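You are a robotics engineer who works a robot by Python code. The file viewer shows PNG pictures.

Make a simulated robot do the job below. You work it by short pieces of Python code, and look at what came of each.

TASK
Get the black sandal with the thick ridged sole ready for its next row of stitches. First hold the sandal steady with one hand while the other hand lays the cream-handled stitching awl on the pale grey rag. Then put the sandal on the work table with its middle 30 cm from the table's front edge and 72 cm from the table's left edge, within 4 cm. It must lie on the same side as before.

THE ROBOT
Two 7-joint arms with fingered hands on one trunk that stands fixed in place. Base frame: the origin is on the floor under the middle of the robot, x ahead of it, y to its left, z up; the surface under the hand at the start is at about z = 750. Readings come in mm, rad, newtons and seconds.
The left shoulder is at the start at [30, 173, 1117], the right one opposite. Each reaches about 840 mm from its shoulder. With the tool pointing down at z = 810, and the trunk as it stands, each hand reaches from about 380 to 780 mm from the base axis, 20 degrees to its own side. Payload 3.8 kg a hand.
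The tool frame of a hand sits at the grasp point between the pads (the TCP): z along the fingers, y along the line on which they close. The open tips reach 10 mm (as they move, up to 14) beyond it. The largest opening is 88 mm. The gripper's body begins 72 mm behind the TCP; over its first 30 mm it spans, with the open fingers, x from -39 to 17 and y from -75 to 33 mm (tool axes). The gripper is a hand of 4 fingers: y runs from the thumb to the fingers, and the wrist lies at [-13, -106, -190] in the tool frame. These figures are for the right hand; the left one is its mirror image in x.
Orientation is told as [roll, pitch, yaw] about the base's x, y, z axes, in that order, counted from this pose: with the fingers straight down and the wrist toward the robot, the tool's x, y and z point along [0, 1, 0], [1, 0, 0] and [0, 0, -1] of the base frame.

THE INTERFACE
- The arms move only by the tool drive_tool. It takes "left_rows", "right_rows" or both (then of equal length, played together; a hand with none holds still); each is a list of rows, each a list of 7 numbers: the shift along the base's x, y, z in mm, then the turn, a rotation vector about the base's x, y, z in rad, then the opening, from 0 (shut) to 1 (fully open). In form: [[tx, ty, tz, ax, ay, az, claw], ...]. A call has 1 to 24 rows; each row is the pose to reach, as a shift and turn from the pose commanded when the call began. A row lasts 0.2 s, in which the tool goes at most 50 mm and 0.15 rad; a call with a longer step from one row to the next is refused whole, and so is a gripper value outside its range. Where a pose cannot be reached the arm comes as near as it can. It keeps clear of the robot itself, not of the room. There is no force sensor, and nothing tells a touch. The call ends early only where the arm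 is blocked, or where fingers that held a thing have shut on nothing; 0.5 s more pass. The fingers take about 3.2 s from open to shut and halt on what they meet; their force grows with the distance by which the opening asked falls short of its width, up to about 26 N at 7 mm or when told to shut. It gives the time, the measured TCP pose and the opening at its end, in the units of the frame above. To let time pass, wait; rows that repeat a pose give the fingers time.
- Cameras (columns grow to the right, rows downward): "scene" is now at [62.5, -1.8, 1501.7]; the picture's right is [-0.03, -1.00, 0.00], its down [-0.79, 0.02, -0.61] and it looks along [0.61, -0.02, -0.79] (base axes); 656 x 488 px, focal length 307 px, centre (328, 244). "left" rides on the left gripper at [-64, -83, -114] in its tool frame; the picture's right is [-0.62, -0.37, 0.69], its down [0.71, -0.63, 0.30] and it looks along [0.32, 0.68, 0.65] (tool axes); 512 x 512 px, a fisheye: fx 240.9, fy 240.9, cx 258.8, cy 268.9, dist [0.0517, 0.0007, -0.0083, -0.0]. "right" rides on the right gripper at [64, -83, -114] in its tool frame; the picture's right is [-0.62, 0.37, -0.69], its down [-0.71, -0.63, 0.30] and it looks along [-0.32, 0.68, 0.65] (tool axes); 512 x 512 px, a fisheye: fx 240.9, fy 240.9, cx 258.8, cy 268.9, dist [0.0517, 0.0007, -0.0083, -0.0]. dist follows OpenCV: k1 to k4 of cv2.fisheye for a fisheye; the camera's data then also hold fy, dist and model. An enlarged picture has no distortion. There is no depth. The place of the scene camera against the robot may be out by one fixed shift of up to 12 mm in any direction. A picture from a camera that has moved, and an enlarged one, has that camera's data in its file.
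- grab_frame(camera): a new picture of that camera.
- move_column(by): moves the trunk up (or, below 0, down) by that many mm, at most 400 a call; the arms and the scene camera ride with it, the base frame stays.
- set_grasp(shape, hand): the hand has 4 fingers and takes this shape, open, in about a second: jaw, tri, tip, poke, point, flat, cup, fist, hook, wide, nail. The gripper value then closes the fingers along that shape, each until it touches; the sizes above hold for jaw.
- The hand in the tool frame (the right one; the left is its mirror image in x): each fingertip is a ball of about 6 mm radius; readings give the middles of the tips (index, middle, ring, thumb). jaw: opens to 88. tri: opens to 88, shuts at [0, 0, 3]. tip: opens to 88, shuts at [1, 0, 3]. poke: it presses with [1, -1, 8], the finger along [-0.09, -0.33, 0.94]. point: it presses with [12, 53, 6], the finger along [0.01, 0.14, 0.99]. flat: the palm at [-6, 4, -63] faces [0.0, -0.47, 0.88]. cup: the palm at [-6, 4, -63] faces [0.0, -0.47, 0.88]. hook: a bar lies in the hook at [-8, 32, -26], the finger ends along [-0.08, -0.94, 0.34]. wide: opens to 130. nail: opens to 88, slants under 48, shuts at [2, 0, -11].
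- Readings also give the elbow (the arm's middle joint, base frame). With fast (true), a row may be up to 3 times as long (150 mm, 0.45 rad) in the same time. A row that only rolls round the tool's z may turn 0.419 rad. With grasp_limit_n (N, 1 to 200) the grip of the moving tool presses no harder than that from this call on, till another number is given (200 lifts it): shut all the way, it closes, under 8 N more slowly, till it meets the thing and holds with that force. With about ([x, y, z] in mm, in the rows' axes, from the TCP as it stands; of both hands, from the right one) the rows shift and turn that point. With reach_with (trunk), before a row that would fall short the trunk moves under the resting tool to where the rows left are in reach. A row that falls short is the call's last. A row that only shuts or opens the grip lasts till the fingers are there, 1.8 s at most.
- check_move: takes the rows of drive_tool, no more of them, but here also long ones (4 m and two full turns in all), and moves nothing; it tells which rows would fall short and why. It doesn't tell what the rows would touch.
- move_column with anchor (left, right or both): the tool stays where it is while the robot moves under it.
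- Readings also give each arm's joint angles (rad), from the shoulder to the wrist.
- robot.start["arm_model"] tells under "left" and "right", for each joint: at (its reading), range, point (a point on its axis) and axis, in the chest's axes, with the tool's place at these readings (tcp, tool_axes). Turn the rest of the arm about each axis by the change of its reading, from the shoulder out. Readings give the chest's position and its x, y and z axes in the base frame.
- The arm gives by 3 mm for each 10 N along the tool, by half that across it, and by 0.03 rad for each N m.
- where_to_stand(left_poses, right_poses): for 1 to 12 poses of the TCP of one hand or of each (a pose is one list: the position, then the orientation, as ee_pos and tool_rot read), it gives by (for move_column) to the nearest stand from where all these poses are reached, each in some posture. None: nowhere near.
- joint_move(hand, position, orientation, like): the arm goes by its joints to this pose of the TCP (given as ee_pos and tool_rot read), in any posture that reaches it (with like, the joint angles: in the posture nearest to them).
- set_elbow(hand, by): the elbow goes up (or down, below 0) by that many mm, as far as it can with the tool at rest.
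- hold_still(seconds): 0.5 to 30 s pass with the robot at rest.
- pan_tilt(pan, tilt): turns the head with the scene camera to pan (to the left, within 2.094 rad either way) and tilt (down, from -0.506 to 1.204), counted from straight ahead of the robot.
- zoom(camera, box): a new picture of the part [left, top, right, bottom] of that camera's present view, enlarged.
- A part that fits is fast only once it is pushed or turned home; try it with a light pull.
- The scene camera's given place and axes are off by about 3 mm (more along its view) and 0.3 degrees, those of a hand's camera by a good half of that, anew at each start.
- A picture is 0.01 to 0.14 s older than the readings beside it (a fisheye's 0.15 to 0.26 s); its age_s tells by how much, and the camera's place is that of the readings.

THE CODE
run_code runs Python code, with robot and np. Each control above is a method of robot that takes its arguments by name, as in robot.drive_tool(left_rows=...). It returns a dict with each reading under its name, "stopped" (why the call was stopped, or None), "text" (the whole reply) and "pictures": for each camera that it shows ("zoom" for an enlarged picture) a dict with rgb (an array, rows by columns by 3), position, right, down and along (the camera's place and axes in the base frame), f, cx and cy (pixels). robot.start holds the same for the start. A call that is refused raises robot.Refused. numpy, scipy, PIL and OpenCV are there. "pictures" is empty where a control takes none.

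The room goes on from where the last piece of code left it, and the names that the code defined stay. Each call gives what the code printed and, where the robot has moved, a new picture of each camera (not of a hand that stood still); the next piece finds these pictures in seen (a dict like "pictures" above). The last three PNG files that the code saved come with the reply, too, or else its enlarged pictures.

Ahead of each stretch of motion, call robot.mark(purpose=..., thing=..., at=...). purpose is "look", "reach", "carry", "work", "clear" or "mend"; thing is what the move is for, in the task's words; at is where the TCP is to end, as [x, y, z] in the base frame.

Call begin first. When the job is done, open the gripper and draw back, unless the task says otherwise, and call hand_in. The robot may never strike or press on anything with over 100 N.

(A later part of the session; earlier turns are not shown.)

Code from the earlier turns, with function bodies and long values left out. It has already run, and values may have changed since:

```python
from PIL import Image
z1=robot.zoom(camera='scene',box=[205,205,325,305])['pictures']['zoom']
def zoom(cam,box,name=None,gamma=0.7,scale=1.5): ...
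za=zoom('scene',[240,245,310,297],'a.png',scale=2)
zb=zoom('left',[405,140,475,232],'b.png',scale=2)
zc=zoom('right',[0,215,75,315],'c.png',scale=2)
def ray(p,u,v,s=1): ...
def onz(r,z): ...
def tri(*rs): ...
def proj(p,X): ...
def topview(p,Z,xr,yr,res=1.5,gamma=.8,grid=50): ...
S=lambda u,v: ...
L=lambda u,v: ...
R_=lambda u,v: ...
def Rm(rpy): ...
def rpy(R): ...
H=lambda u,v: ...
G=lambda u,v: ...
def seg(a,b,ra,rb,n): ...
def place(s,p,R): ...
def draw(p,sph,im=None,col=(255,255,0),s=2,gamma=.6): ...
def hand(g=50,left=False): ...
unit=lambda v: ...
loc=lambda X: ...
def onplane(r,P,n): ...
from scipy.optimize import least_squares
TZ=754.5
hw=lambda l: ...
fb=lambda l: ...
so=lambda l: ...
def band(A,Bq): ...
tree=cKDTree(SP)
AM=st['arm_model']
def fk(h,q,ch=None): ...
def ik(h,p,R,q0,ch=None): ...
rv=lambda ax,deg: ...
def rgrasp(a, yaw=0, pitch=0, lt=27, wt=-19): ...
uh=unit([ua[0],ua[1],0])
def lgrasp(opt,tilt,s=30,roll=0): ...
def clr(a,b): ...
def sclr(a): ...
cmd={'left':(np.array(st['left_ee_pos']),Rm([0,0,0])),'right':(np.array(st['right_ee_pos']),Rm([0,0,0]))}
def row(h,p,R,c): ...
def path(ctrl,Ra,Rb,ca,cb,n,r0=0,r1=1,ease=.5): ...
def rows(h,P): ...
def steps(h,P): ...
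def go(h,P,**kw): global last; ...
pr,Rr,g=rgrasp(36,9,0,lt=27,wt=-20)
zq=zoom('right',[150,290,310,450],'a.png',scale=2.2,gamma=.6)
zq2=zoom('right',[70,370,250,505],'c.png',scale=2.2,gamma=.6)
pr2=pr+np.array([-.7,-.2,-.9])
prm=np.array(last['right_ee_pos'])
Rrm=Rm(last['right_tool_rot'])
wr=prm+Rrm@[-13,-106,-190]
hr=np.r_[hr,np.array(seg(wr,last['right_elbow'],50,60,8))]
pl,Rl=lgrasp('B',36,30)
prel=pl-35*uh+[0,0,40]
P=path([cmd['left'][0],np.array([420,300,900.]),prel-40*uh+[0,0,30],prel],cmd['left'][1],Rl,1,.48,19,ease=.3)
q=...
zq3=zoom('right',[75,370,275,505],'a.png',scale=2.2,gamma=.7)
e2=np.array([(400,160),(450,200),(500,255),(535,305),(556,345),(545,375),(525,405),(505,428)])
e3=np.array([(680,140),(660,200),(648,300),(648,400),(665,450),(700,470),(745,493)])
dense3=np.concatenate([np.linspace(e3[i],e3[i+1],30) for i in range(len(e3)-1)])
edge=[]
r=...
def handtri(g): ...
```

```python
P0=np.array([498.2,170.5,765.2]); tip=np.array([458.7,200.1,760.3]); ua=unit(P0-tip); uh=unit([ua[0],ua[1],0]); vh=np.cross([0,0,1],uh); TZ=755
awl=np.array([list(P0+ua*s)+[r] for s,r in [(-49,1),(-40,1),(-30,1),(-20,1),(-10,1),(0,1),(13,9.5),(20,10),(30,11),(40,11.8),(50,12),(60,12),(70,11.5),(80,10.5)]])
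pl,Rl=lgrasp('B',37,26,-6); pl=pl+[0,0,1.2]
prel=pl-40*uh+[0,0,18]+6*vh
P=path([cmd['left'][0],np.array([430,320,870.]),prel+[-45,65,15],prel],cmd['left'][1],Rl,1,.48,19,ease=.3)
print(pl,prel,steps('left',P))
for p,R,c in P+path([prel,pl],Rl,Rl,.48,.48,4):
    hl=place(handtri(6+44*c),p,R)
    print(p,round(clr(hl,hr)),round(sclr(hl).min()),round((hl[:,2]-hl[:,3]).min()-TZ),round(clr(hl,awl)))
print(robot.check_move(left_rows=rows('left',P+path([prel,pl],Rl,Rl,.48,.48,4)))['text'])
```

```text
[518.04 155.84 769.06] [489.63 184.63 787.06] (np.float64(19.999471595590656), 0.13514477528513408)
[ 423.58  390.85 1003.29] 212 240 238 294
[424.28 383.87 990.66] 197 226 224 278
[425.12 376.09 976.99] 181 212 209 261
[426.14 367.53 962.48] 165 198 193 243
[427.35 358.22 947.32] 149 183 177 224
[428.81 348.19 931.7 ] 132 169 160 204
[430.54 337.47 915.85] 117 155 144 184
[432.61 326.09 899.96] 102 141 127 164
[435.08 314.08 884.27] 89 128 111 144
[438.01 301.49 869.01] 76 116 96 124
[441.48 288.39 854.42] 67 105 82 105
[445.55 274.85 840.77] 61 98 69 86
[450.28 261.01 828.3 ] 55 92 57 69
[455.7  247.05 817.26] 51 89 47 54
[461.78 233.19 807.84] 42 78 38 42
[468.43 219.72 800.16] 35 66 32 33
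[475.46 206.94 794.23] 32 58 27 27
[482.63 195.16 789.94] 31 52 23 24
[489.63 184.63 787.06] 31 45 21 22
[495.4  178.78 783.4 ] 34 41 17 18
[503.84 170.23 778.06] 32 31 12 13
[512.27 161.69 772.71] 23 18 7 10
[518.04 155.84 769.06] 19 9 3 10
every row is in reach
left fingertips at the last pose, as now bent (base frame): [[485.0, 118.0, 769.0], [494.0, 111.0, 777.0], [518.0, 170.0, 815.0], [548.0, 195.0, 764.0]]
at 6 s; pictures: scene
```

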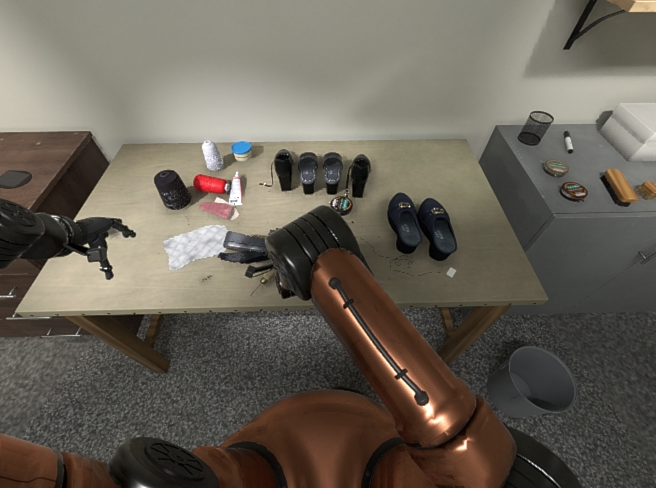

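```python
robot.mark(purpose='reach',thing='cream-handled stitching awl',at=[float(x) for x in pl])
go('left',P)
def big(cam,name,g=.6):
    f=robot.grab_frame(camera=cam)['pictures'][cam]
    I=Image.fromarray((255*(f['rgb']/255.)**g).astype(np.uint8)); I.resize((I.width*2,I.height*2),Image.LANCZOS).save(name); return f
fr=big('right','a.png')
zl3=zoom('left',[190,220,400,430],'b.png',scale=2.2,gamma=.6)
Image.fromarray(draw(zl3,awl,col=(255,0,0),s=2.2)).save('b.png')
```

```text
time: 10.5
left_ee_pos: [488.3, 184.5, 785.0]
left_tool_rot: [0.645, -0.106, -2.216]
left_gripper_width: 41.1
left_shape: tri
left_fingertips: [[-7.0, 26.3, 3.7], [8.0, 27.0, 2.7], [21.2, -6.0, -47.0], [-0.3, -26.5, 2.5]]
left_joint angles: [1.051, 1.435, 1.026, 1.435, -0.623, 1.014, -2.494]
left_elbow: [214.7, 429.3, 1050.2]
right_ee_pos: [583.0, 146.4, 819.8]
right_tool_rot: [0.534, -0.415, -0.15]
right_gripper_width: 26.2
right_shape: jaw
right_fingertips: [[6.0, 20.2, 2.4], [-9.0, 20.9, 2.4], [-23.1, 18.9, 0.5], [0.0, -22.3, 1.9]]
right_joint angles: [-0.689, 1.45, -0.374, 1.576, 0.314, -0.833, 0.504]
right_elbow: [288.1, 8.4, 1188.9]
left joints allow a turn about the tool's z of: [1.745, -3.491]
trunk travel left (down, up): [-124.0, 466.0]
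chest position: [1.0, -1.2, 1117.7]
chest axes: [[1.0, 0.0, -0.0001], [0.0, 1.0, -0.0001], [0.0001, 0.0001, 1.0]]
head pan, tilt: [-0.024, 0.913]
aim [489.63 184.63 787.06] [ 0.65 -0.1  -2.21]
at 10 s; pictures: scene, left, a.png, b.png
```

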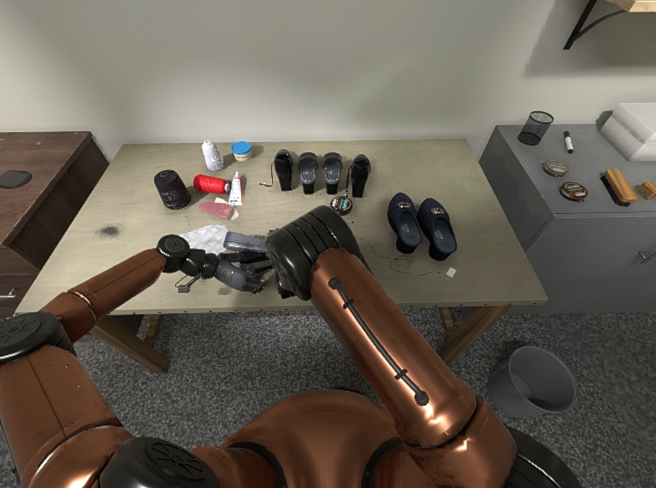

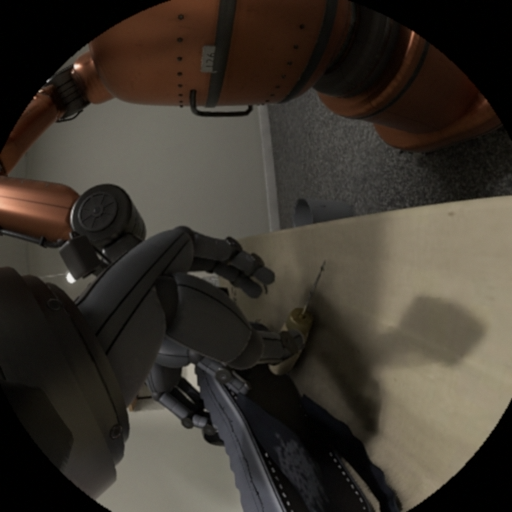

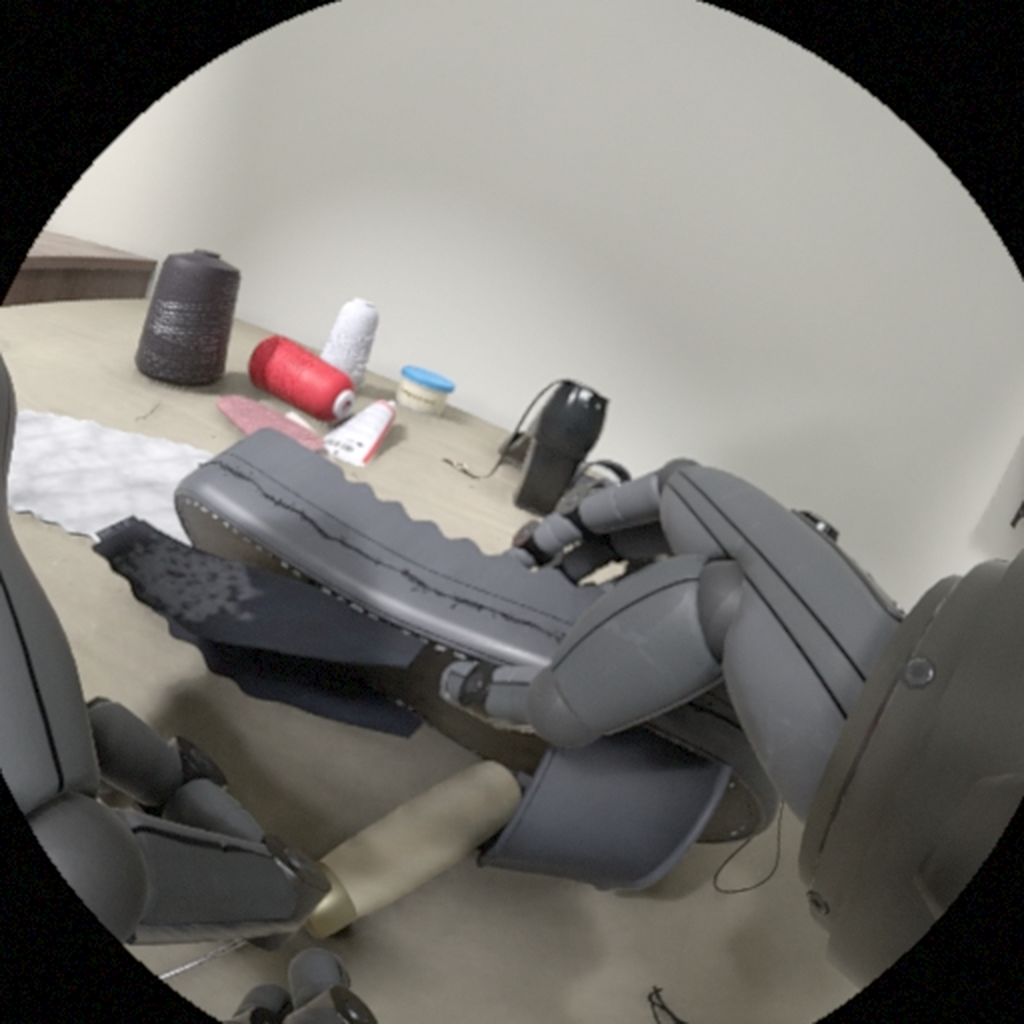

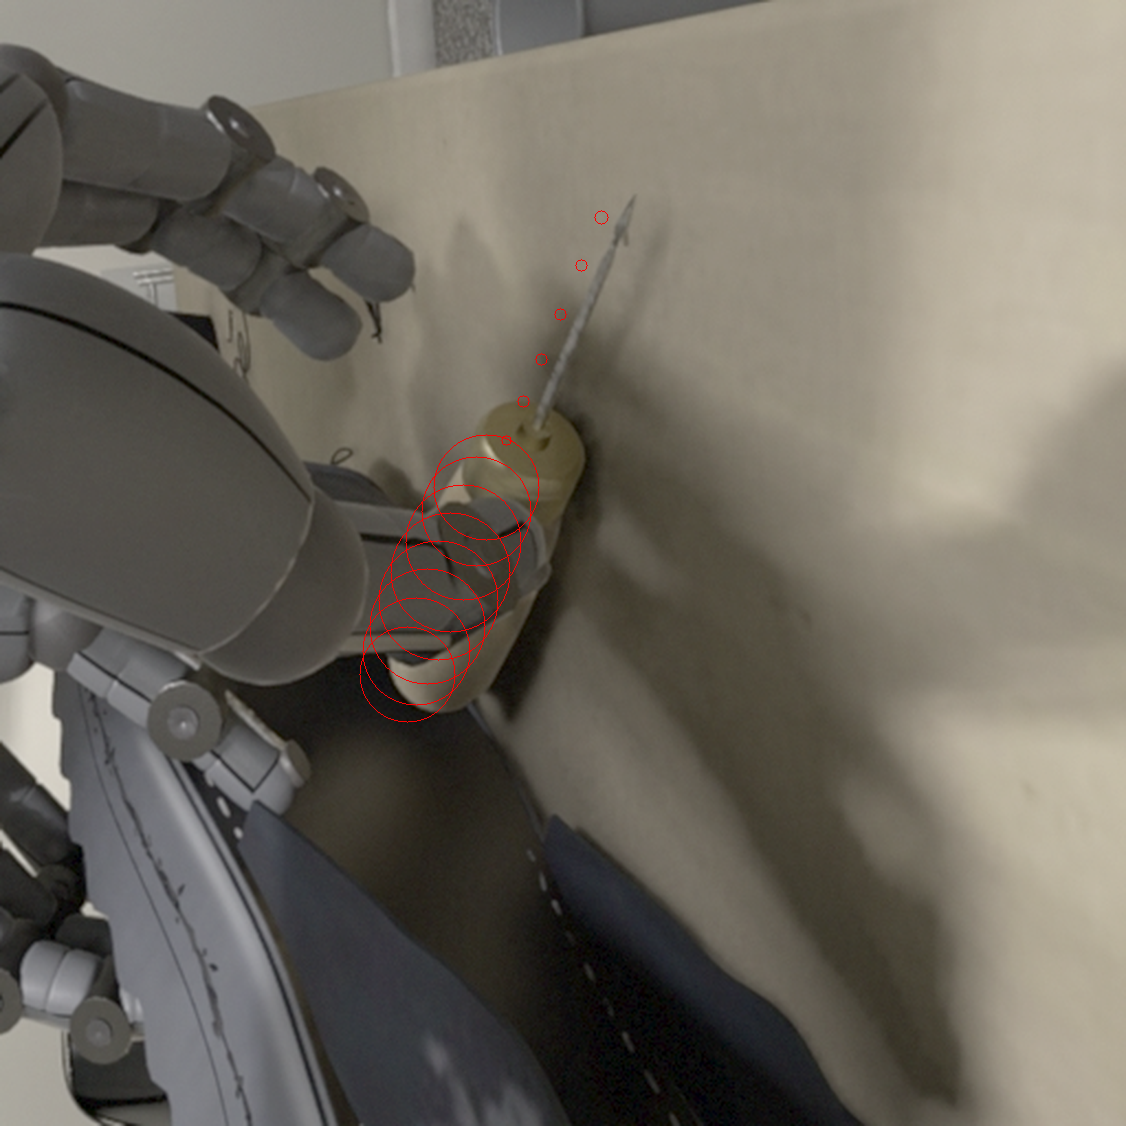

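```python
plm=np.array(last['left_ee_pos']); Rlm=Rm(last['left_tool_rot'])
tipsL=np.c_[np.array(last['left_fingertips'])@Rlm.T+plm,[6]*4]
tipsR=np.c_[np.array(last['right_fingertips'])@Rm(last['right_tool_rot']).T+np.array(last['right_ee_pos']),[6]*4]
print(tipsL, zl3['position'], Rlm.T@(zl3['position']-plm))
zl4=zoom('left',[190,220,400,430]); Image.fromarray(draw(zl4,np.r_[tipsL,tipsR,awl[:6]],col=(255,0,0),s=2.2)).save('a.png')
zr4=zoom('right',[70,330,250,510]); Image.fromarray(draw(zr4,np.r_[tipsL,tipsR,awl[:6]],col=(255,0,0),s=2.2)).save('b.png')
zs4=zoom('scene',[225,250,295,302]); Image.fromarray(draw(zs4,np.r_[tipsL,tipsR,awl[:6]],col=(255,0,0),s=2)).save('c.png')
print('base',tri(ray(zb,493,712,2),ray(zq2,797,478,2.2),ray(za,398,725,2),ray(zl3,538,427,2.2)))
print('tip',tri(ray(zb,571,948,2),ray(zq2,478,712,2.2),ray(z1,250,451),ray(zl3,635,195,2.2)))
print('base near',tri(ray(zq2,797,478,2.2),ray(zl3,538,427,2.2)),tri(ray(zq3,759,572,2.2),ray(zl3,538,427,2.2)),tri(ray(zb,493,712,2),ray(zl3,538,427,2.2)))
print('tip near',tri(ray(zq2,478,712,2.2),ray(zl3,635,195,2.2)),tri(ray(zq3,254,983,2.2),ray(zl3,635,195,2.2)),tri(ray(zb,571,948,2),ray(zl3,635,195,2.2)))
```

```text
[[469.43 165.03 780.66   6.  ]
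 [478.73 158.45 790.49   6.  ]
 [486.05 200.32 834.39   6.  ]
 [505.02 204.61 780.03   6.  ]] [444.8 327.8 831.3] [ -63.34  -82.94 -116.96]
base (array([499.02, 170.3 , 760.96]), array([1.36, 1.13, 2.33, 2.77]))
tip (array([458.79, 200.28, 756.98]), array([1.2 , 0.78, 2.04, 2.63]))
base near (array([498.8 , 169.28, 758.99]), array([1.5, 1.5])) (array([499.01, 168.41, 758.49]), array([1.4, 1.4])) (array([499.32, 167.73, 758.29]), array([1.52, 1.52]))
tip near (array([457.99, 199.91, 755.14]), array([1.25, 1.25])) (array([457.66, 199.27, 754.59]), array([0.84, 0.84])) (array([458.36, 198.82, 755.01]), array([1.64, 1.64]))
at 10 s; pictures: a.png, b.png, c.png
```

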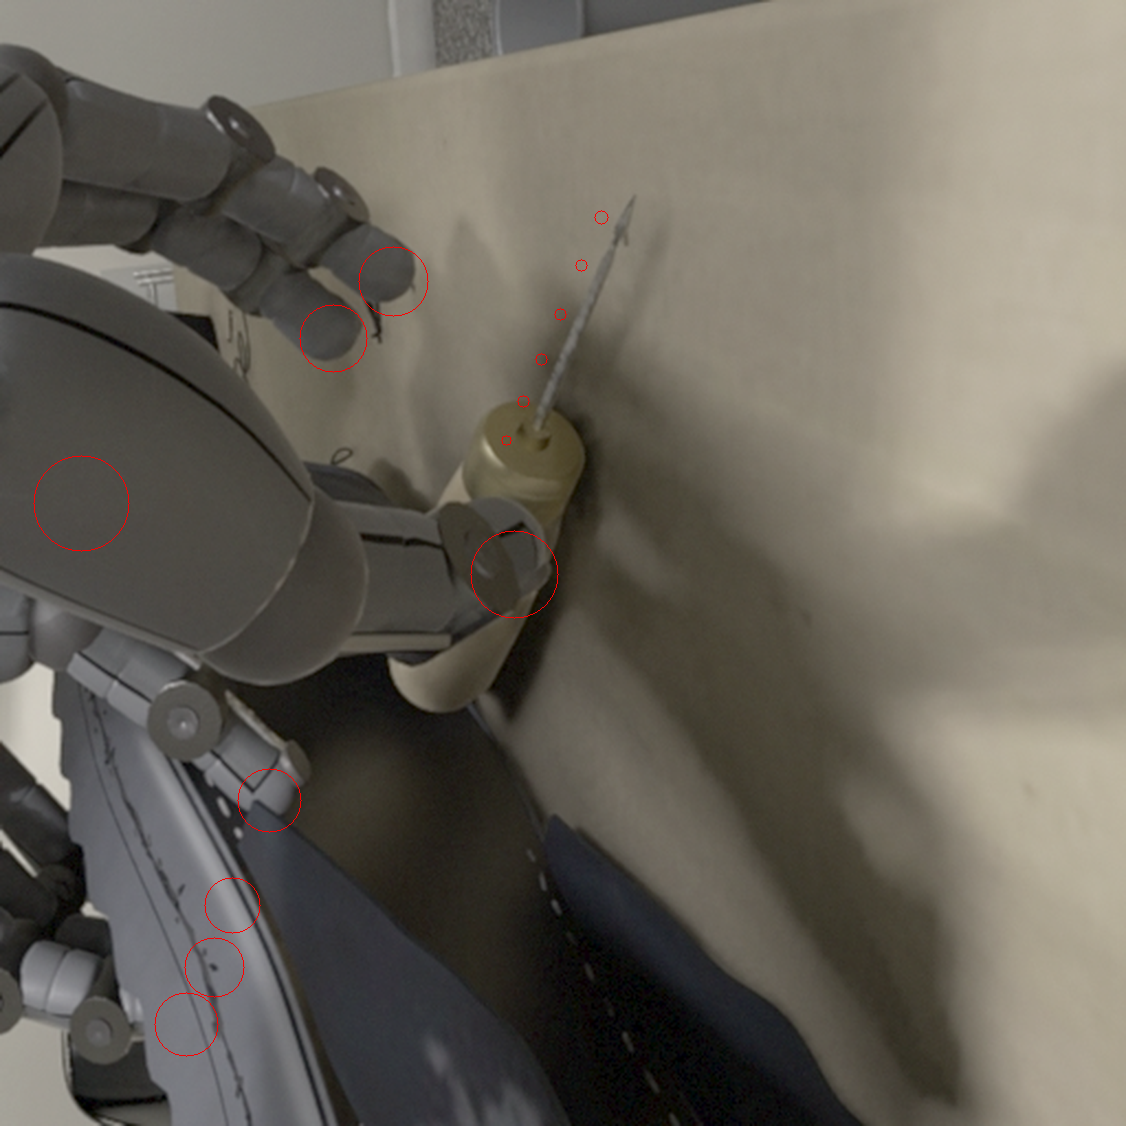

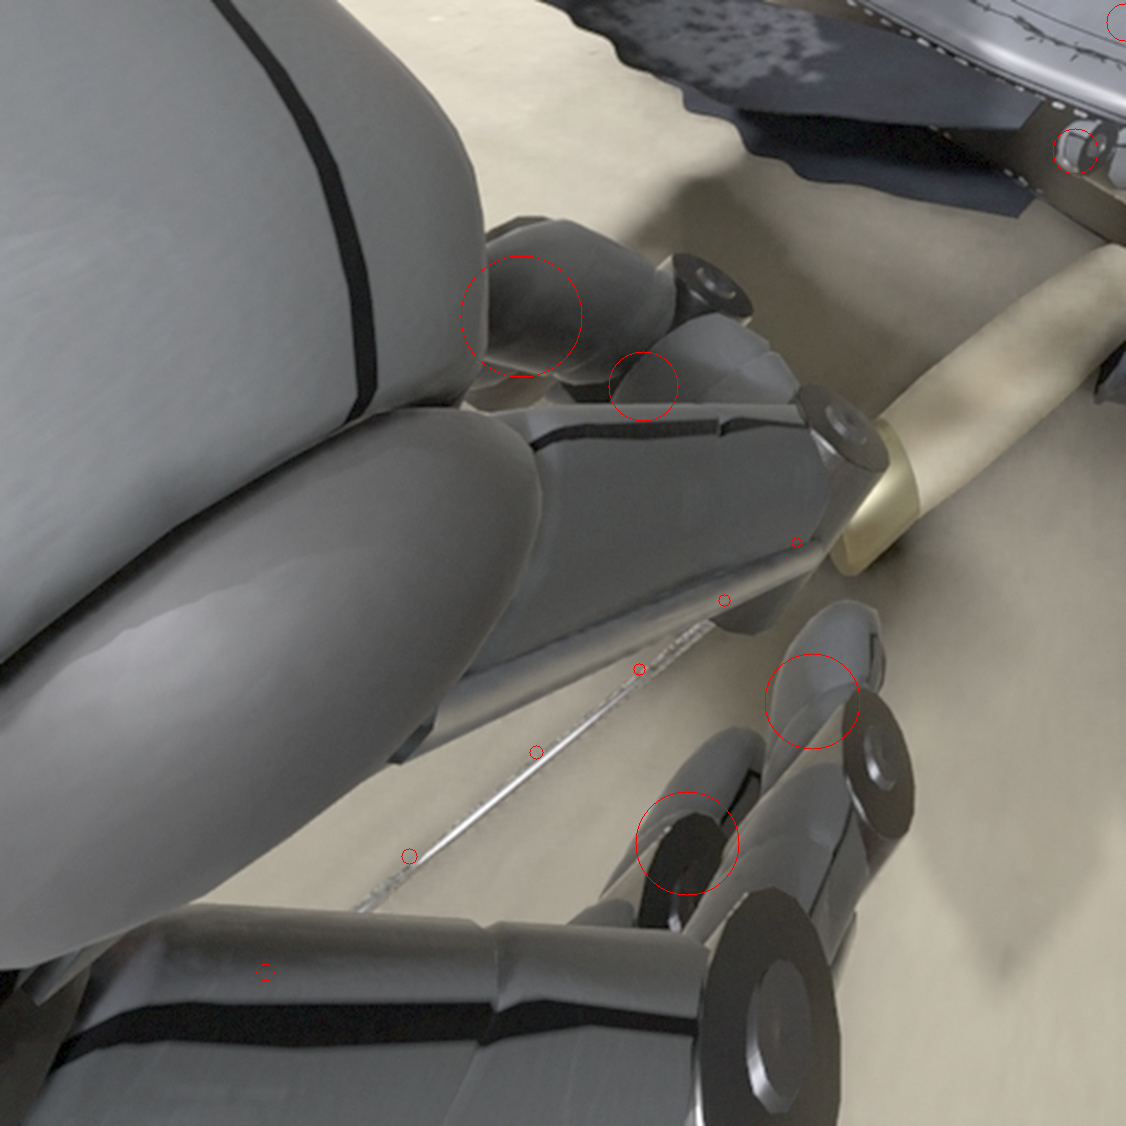

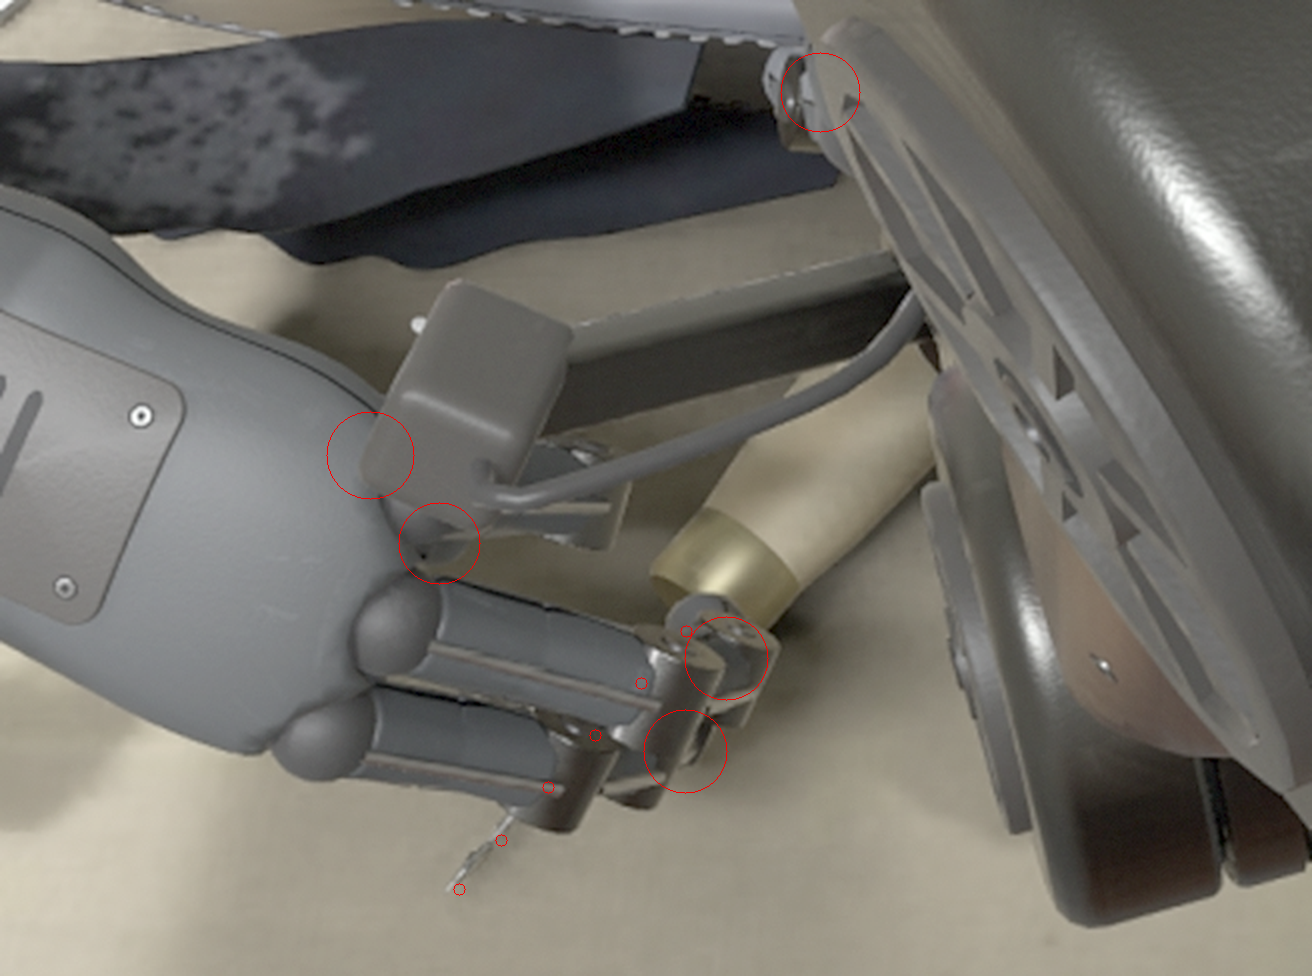

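```python
def px(p,X,s): return ((proj(p,X)+.5)*s)[0]
def res(d):
    o=[]
    def add(p,X,uv,s):
        oo,dd=ray(p,*uv,s); o.extend(np.cross(X-oo,dd))
    add(zs4,tipsL[1,:3]+d,(704+7,628),2)
    add(zr4,tipsL[1,:3]+d,(833-5,648-4),2.2); add(zr4,tipsL[0,:3]+d,(715-5,777-4),2.2)
    add(zl4,P0-d,(538+8,427+10),2.2); add(zl4,tip-d,(635+8,195+10),2.2)
    return np.array(o)
r=least_squares(res,np.zeros(3)); dl=r.x; print(dl,np.linalg.norm(r.fun.reshape(-1,3),axis=1))
print('reading - aim',plm-cmd['left'][0])
```

```text
[1.27 0.82 7.33] [0.63 1.5  2.09 2.14 1.04]
reading - aim [-1.33 -0.13 -2.06]
at 10 s; pictures: none, as the robot has not moved
```

```python
pl2=pl+np.array([0,-.7,-4.8])
robot.mark(purpose='reach',thing='cream-handled stitching awl',at=[float(x) for x in pl2])
go('left',path([cmd['left'][0],pl2],Rl,Rl,.48,.48,4))
plm=np.array(last['left_ee_pos']); Rlm=Rm(last['left_tool_rot'])
tipsL=np.c_[np.array(last['left_fingertips'])@Rlm.T+plm+dl,[6]*4]
print('tips in awl axes',(tipsL[:,:3]-P0)@np.stack([ua,vh,np.cross(ua,vh)],1))
zl5=zoom('left',[210,220,390,400]); Image.fromarray(draw(zl5,np.r_[tipsL,awl[:6]]-np.r_[dl,0],col=(255,0,0),s=2)).save('a.png')
zr5=zoom('right',[90,330,270,510]); Image.fromarray(draw(zr5,np.r_[tipsL,awl[:6]],col=(255,0,0),s=2)).save('b.png')
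```

```text
time: 11.7
left_ee_pos: [516.9, 155.4, 764.0]
left_tool_rot: [0.645, -0.104, -2.212]
left_gripper_width: 41.9
left_shape: tri
left_fingertips: [[-7.0, 26.3, 3.7], [8.0, 27.0, 2.7], [21.6, -6.3, -47.4], [0.1, -27.8, 2.1]]
left_joint angles: [0.937, 1.524, 1.009, 1.286, -0.628, 1.012, -2.506]
left_elbow: [245.5, 399.7, 1029.7]
right_ee_pos: [583.1, 146.3, 819.8]
right_tool_rot: [0.534, -0.415, -0.15]
right_gripper_width: 26.5
right_shape: jaw
right_fingertips: [[6.0, 20.2, 2.4], [-9.0, 20.9, 2.4], [-23.1, 18.9, 0.5], [0.0, -22.3, 1.9]]
right_joint angles: [-0.689, 1.45, -0.374, 1.576, 0.314, -0.833, 0.504]
right_elbow: [288.1, 8.4, 1188.9]
left joints allow a turn about the tool's z of: [1.571, -2.618]
trunk travel left (down, up): [-124.0, 466.0]
chest position: [1.1, -1.3, 1117.7]
chest axes: [[1.0, 0.0001, -0.0003], [-0.0001, 1.0, 0.0], [0.0003, 0.0, 1.0]]
head pan, tilt: [-0.024, 0.913]
aim [518.04 155.14 764.26] [ 0.65 -0.1  -2.21]
tips in awl axes [[ 21.3  -26.36  -0.37]
 [ 33.6  -26.01   8.3 ]
 [ 18.76  12.08  54.48]
 [ 25.87  28.03  -0.92]]
at 12 s; pictures: scene, left, a.png, b.png
```

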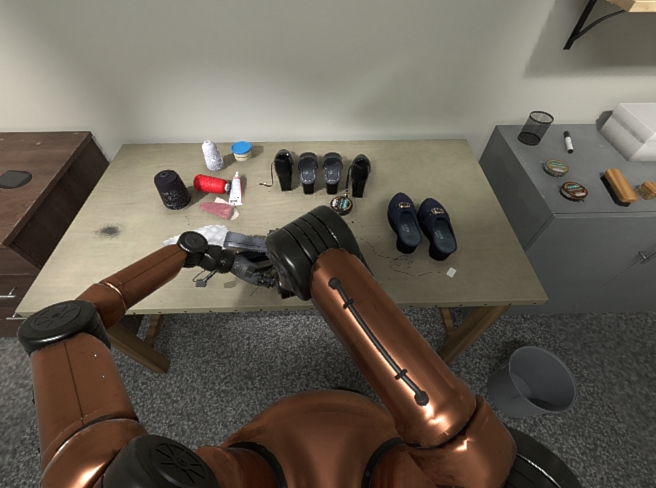

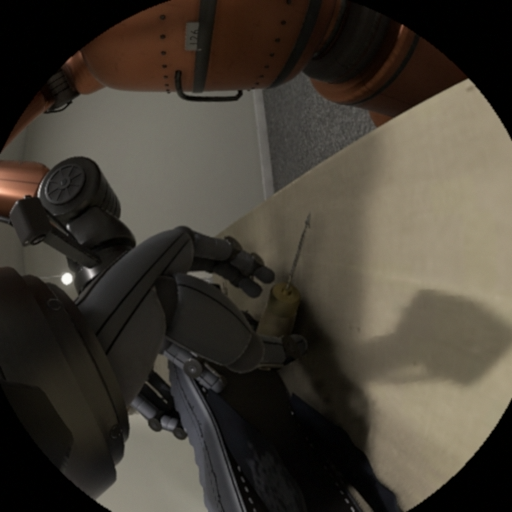

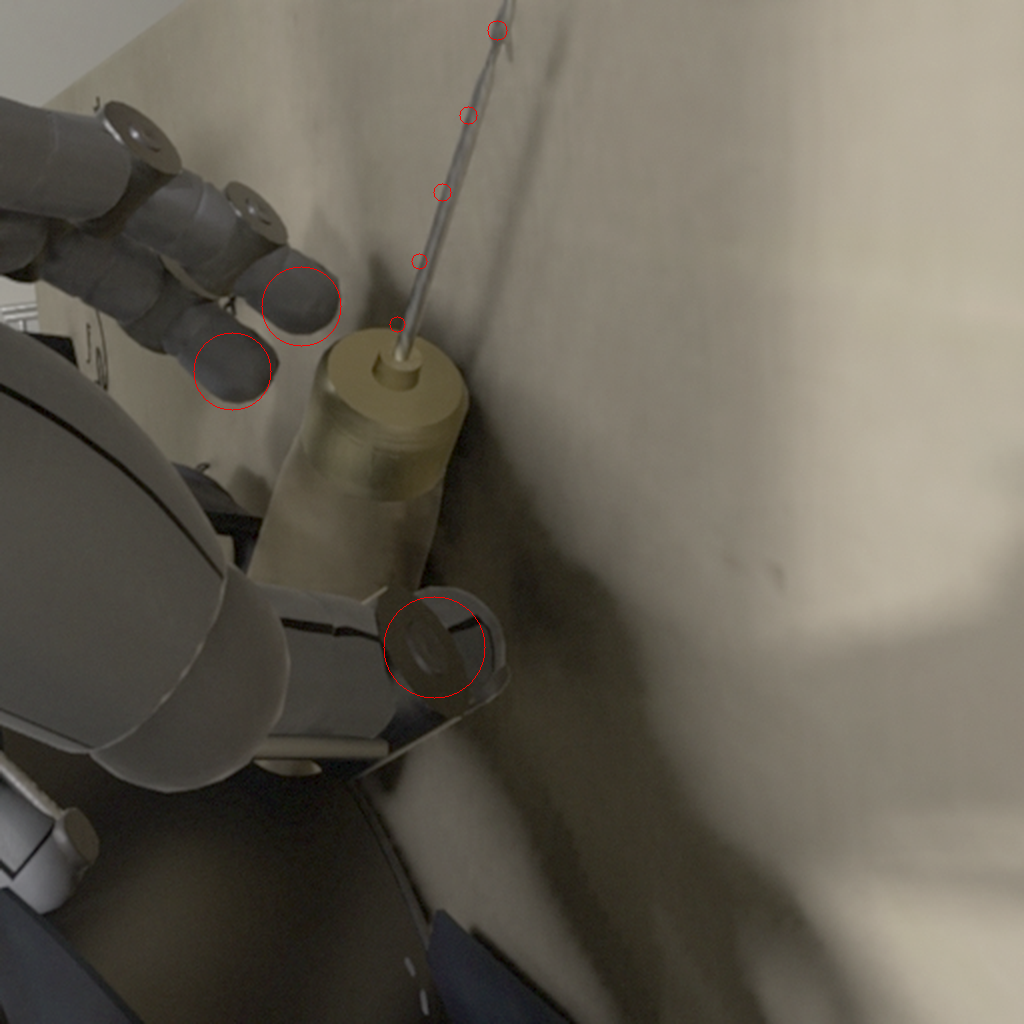

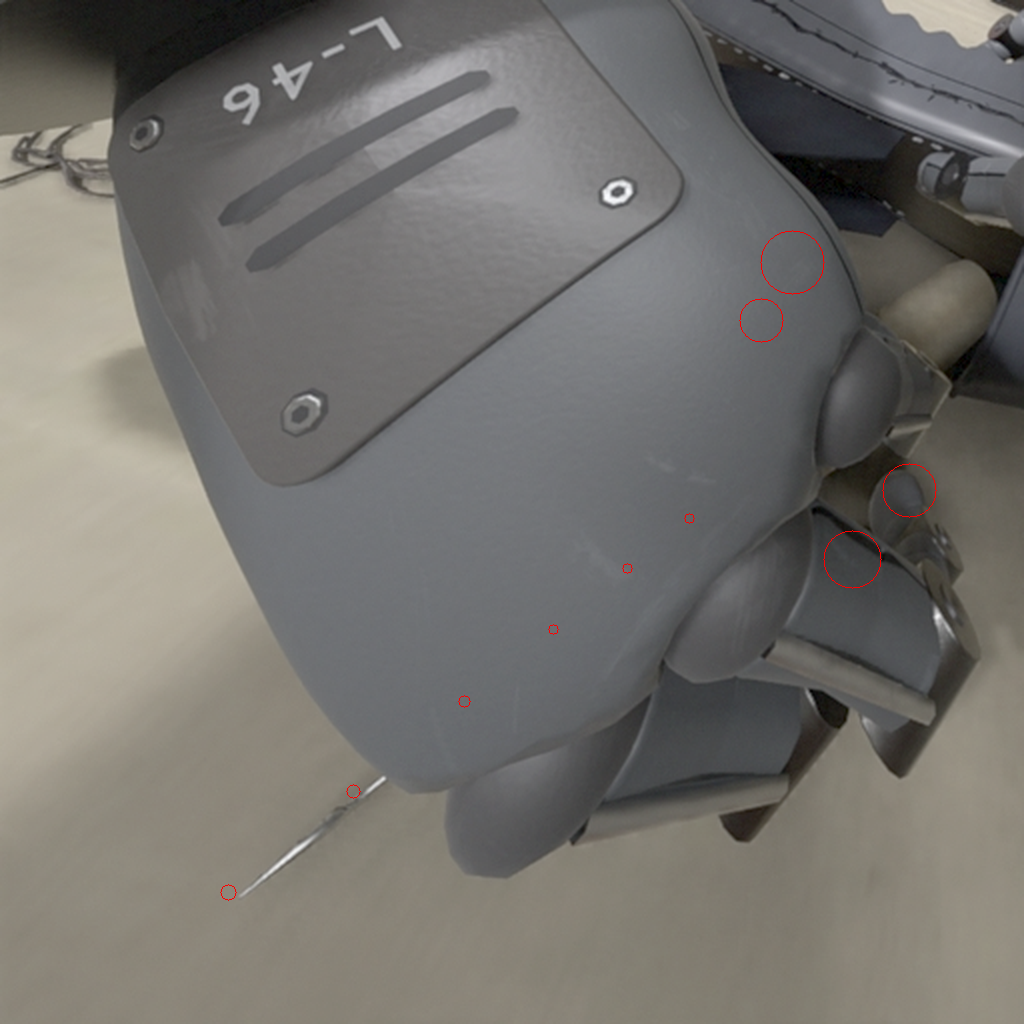

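```python
pl3=pl2+[0,0,-2.5]
robot.mark(purpose='reach',thing='cream-handled stitching awl',at=[float(x) for x in pl3])
go('left',[(pl3,Rl,.42),(pl3,Rl,0)],grasp_limit_n=15)
plm=np.array(last['left_ee_pos']); Rlm=Rm(last['left_tool_rot'])
tipsL=np.c_[np.array(last['left_fingertips'])@Rlm.T+plm+dl,[6]*4]
print('tips in awl axes',(tipsL[:,:3]-P0)@np.stack([ua,vh,np.cross(ua,vh)],1))
zl6=zoom('left',[200,190,390,380]); Image.fromarray(draw(zl6,np.r_[tipsL,awl[:6]]-np.r_[dl,0],col=(255,0,0),s=2)).save('a.png')
zr6=zoom('right',[90,330,270,510]); Image.fromarray(draw(zr6,np.r_[tipsL,awl[:6]],col=(255,0,0),s=2)).save('b.png')
```

```text
time: 13.8
left_ee_pos: [516.6, 155.8, 763.3]
left_tool_rot: [0.646, -0.107, -2.21]
left_gripper_width: 14.7
left_shape: tri
left_fingertips: [[-7.8, 13.7, 3.9], [6.7, 14.8, 2.6], [21.3, -5.6, -51.1], [-0.4, -13.6, 3.2]]
left_joint angles: [0.939, 1.525, 1.009, 1.286, -0.628, 1.009, -2.508]
left_elbow: [244.2, 401.9, 1029.0]
right_ee_pos: [583.0, 146.3, 819.8]
right_tool_rot: [0.534, -0.415, -0.15]
right_gripper_width: 26.6
right_shape: jaw
right_fingertips: [[6.0, 20.2, 2.4], [-9.0, 20.9, 2.4], [-23.1, 18.9, 0.5], [0.0, -22.3, 1.9]]
right_joint angles: [-0.689, 1.45, -0.374, 1.576, 0.314, -0.833, 0.504]
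right_elbow: [288.1, 8.4, 1188.9]
left joints allow a turn about the tool's z of: [1.571, -2.618]
trunk travel left (down, up): [-124.0, 466.0]
chest position: [0.8, -1.4, 1117.7]
chest axes: [[1.0, 0.0, 0.0], [0.0, 1.0, 0.0], [0.0, 0.0, 1.0]]
head pan, tilt: [-0.024, 0.913]
aim [518.04 155.14 761.76] [ 0.65 -0.1  -2.21]
tips in awl axes [[ 20.06 -13.78  -2.86]
 [ 31.77 -13.79   5.85]
 [ 15.97  11.93  56.86]
 [ 25.62  13.92  -1.34]]
at 14 s; pictures: scene, left, a.png, b.png
```

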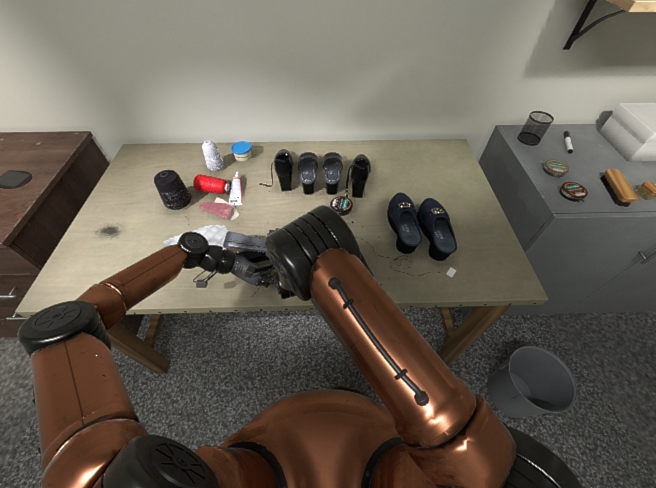

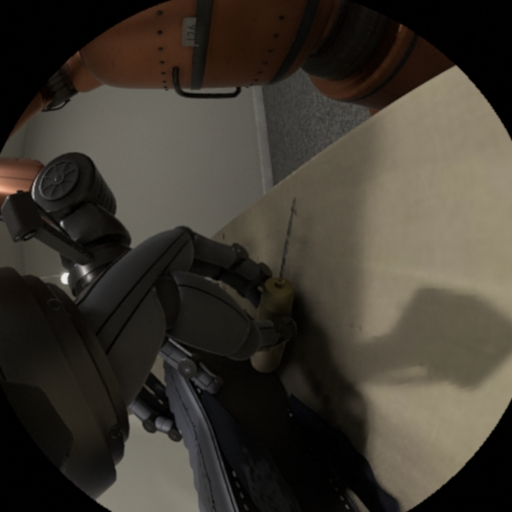

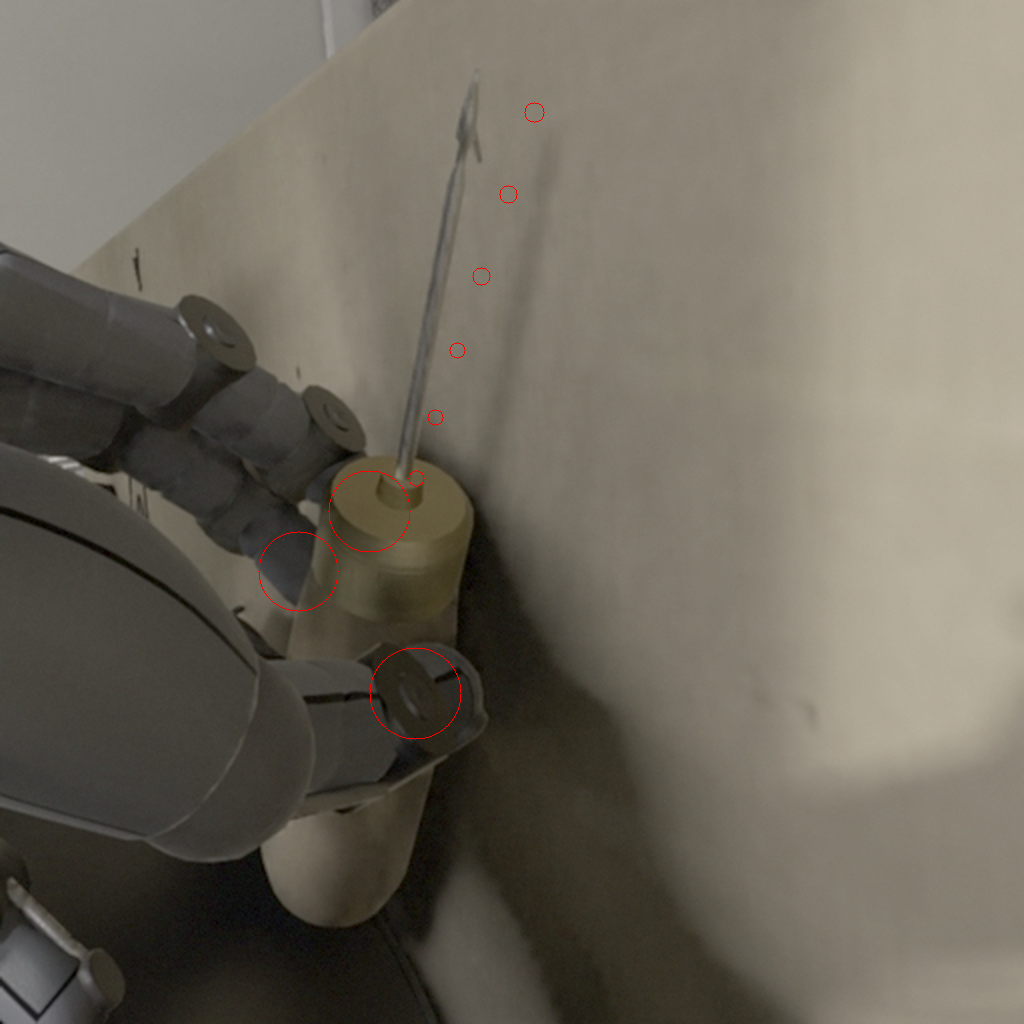

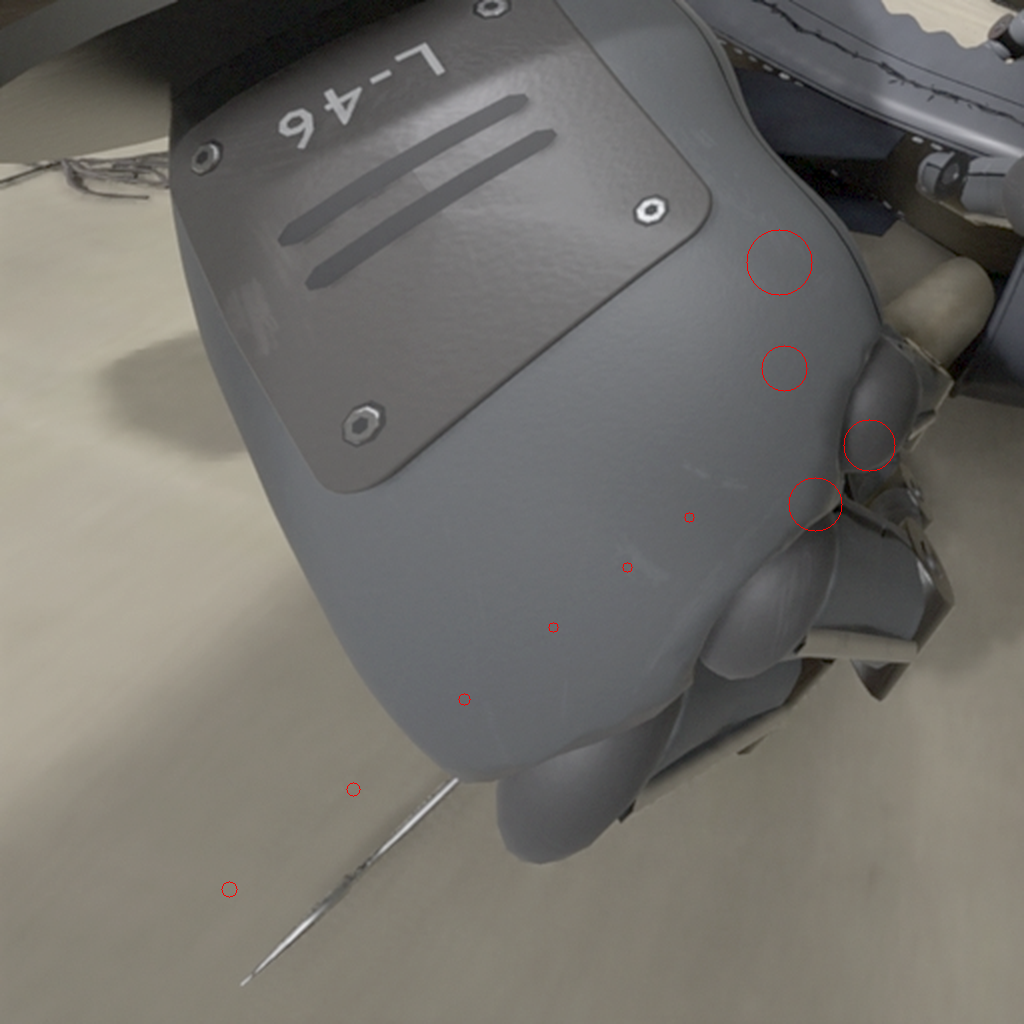

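```python
def rayL(p,u,v,s): 
    o,d=ray(p,u,v,s); return o+dl,d
t2,e=tri(rayL(zl6,477-3,68+8,2),ray(zr6,242-12,985-5,2)); print(t2,e)
c2=P0+ua*26+[0,0,.3]; u2=unit(c2-t2); print(u2,np.linalg.norm(c2-t2))
ut=Rlm.T@u2; ct=Rlm.T@(c2-plm-dl); print(ut,ct)
awlT=np.array([list(ct+ut*(s-26))+[r] for s,r in [(-49,1),(-40,1),(-30,1),(-20,1),(-10,1),(0,1),(13,9.5),(20,10),(30,11),(40,11.8),(50,12),(60,12),(70,11.5),(80,10.5)]])
Rp=rv([0,0,1],100)@rv(np.cross([0,0,1],u2),np.degrees(np.arcsin(u2[2]))-1)@Rl; print('axis at rag',Rp@ut)
pp=np.array([650,392,765.]); abv=pp+[0,0,22]
out=pl3-45*uh+[0,0,14]
P1=path([pl3,pl3-15*uh+[0,0,8],out],Rl,Rl,0,0,4,ease=0)
P2=path([out,out-50*uh+[0,25,10],np.array([470,390,810.]),abv+[-60,10,25],abv],Rl,Rp,0,0,18,r0=.1,r1=.97,ease=.15)
P=P1+P2; print(steps('left',P))
for p,R,c in P:
    hl=place(handtri(15),p+dl,R); aw=place(awlT,p+dl,R)
    print(p,round(clr(hl,hr)),round(sclr(hl).min()),round((hl[:,2]-hl[:,3]).min()-TZ),'awl',round(sclr(aw).min()),round((aw[:,2]-aw[:,3]).min()-TZ))
hl=place(handtri(15),pp+dl,Rp); print('end',sclr(hl).min(),place(awlT,pp,Rp)[[0,-1]])
print(robot.check_move(left_rows=rows('left',P+[(pp,Rp,0)]))['text'])
```

```text
[454.59 192.74 763.21] [0.45 0.45]
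[ 0.86 -0.51  0.07] 74.73225728569409
[ 0.84 -0.1   0.54] [-0.14  0.42  3.18]
axis at rag [0.35 0.94 0.02]
(np.float64(20.038333360065934), 0.11973974489776497)
[509.4  161.61 766.55] 24 20 8 awl 9 5
[500.42 168.35 770.24] 33 32 11 awl 11 9
[491.27 175.2  773.24] 35 43 14 awl 13 12
[482.03 182.13 775.76] 32 53 17 awl 17 15
[474.31 196.24 778.26] 35 63 19 awl 31 17
[469.42 212.42 781.04] 42 67 22 awl 34 20
[467.06 229.87 783.97] 50 70 25 awl 28 23
[467.07 248.11 786.97] 62 74 28 awl 22 26
[469.38 266.74 789.97] 75 73 31 awl 20 29
[473.98 285.38 792.9 ] 90 71 34 awl 20 32
[480.86 303.66 795.67] 105 68 37 awl 26 34
[490.01 321.19 798.18] 120 65 39 awl 34 37
[501.39 337.54 800.33] 132 64 42 awl 48 39
[514.84 352.3  802.  ] 143 61 43 awl 61 40
[530.1  365.08 803.08] 155 61 44 awl 69 42
[546.78 375.6  803.45] 168 58 45 awl 70 42
[564.42 383.7  803.03] 182 57 44 awl 69 41
[582.5  389.39 801.77] 183 60 43 awl 53 40
[600.54 392.81 799.6 ] 169 66 41 awl 37 38
[618.08 394.18 796.49] 157 73 38 awl 33 35
[634.7  393.81 792.34] 147 77 34 awl 35 30
[650. 392. 787.] 142 69 28 awl 41 25
end 58.098134590144426 [[624.95 323.01 761.04   1.  ]
 [670.43 443.7  763.3   10.5 ]]
every row is in reach
left fingertips at the last pose, as now bent (base frame): [[661.0, 381.0, 760.0], [666.0, 392.0, 769.0], [634.0, 387.0, 819.0], [638.0, 399.0, 762.0]]
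at 14 s; pictures: scene
```

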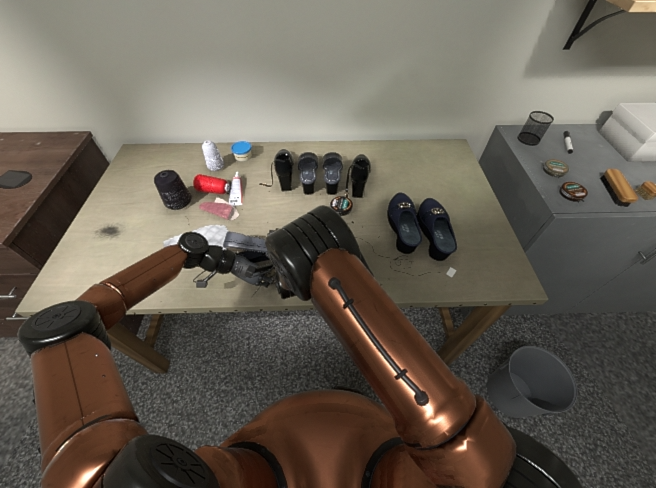

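```python
robot.mark(purpose='carry',thing='cream-handled stitching awl',at=[float(x) for x in pp])
go('left',P)
zl7=zoom('left',[190,170,420,400],'a.png',scale=2,gamma=.7)
zr7=zoom('right',[0,170,120,290],'b.png',scale=2,gamma=.8)
zs7=zoom('scene',[155,205,250,276],'c.png',scale=2,gamma=.8)
```

```text
time: 18.8
left_ee_pos: [650.2, 392.8, 785.1]
left_tool_rot: [0.6, -0.114, -0.463]
left_gripper_width: 15.1
left_shape: tri
left_fingertips: [[-7.4, 12.1, 2.7], [6.7, 14.8, 2.6], [21.3, -3.8, -54.9], [-0.4, -13.6, 3.2]]
left_joint angles: [0.703, 1.182, 0.391, 1.321, 0.086, -0.332, -1.662]
left_elbow: [275.7, 383.0, 1136.7]
right_ee_pos: [583.2, 145.9, 820.6]
right_tool_rot: [0.53, -0.414, -0.143]
right_gripper_width: 26.7
right_shape: jaw
right_fingertips: [[3.5, 21.2, 3.4], [-9.0, 20.9, 2.4], [-23.1, 18.9, 0.5], [0.0, -22.3, 1.9]]
right_joint angles: [-0.689, 1.449, -0.374, 1.58, 0.311, -0.834, 0.506]
right_elbow: [285.7, 8.5, 1188.7]
left joints allow a turn about the tool's z of: [1.222, -2.269]
trunk travel left (down, up): [-124.0, 466.0]
chest position: [1.2, -1.1, 1117.7]
chest axes: [[1.0, 0.0, -0.0003], [0.0, 1.0, -0.0003], [0.0003, 0.0003, 1.0]]
head pan, tilt: [-0.024, 0.913]
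aim [650. 392. 787.] [ 0.6  -0.11 -0.46]
at 19 s; pictures: scene, left, a.png, b.png, c.png
```

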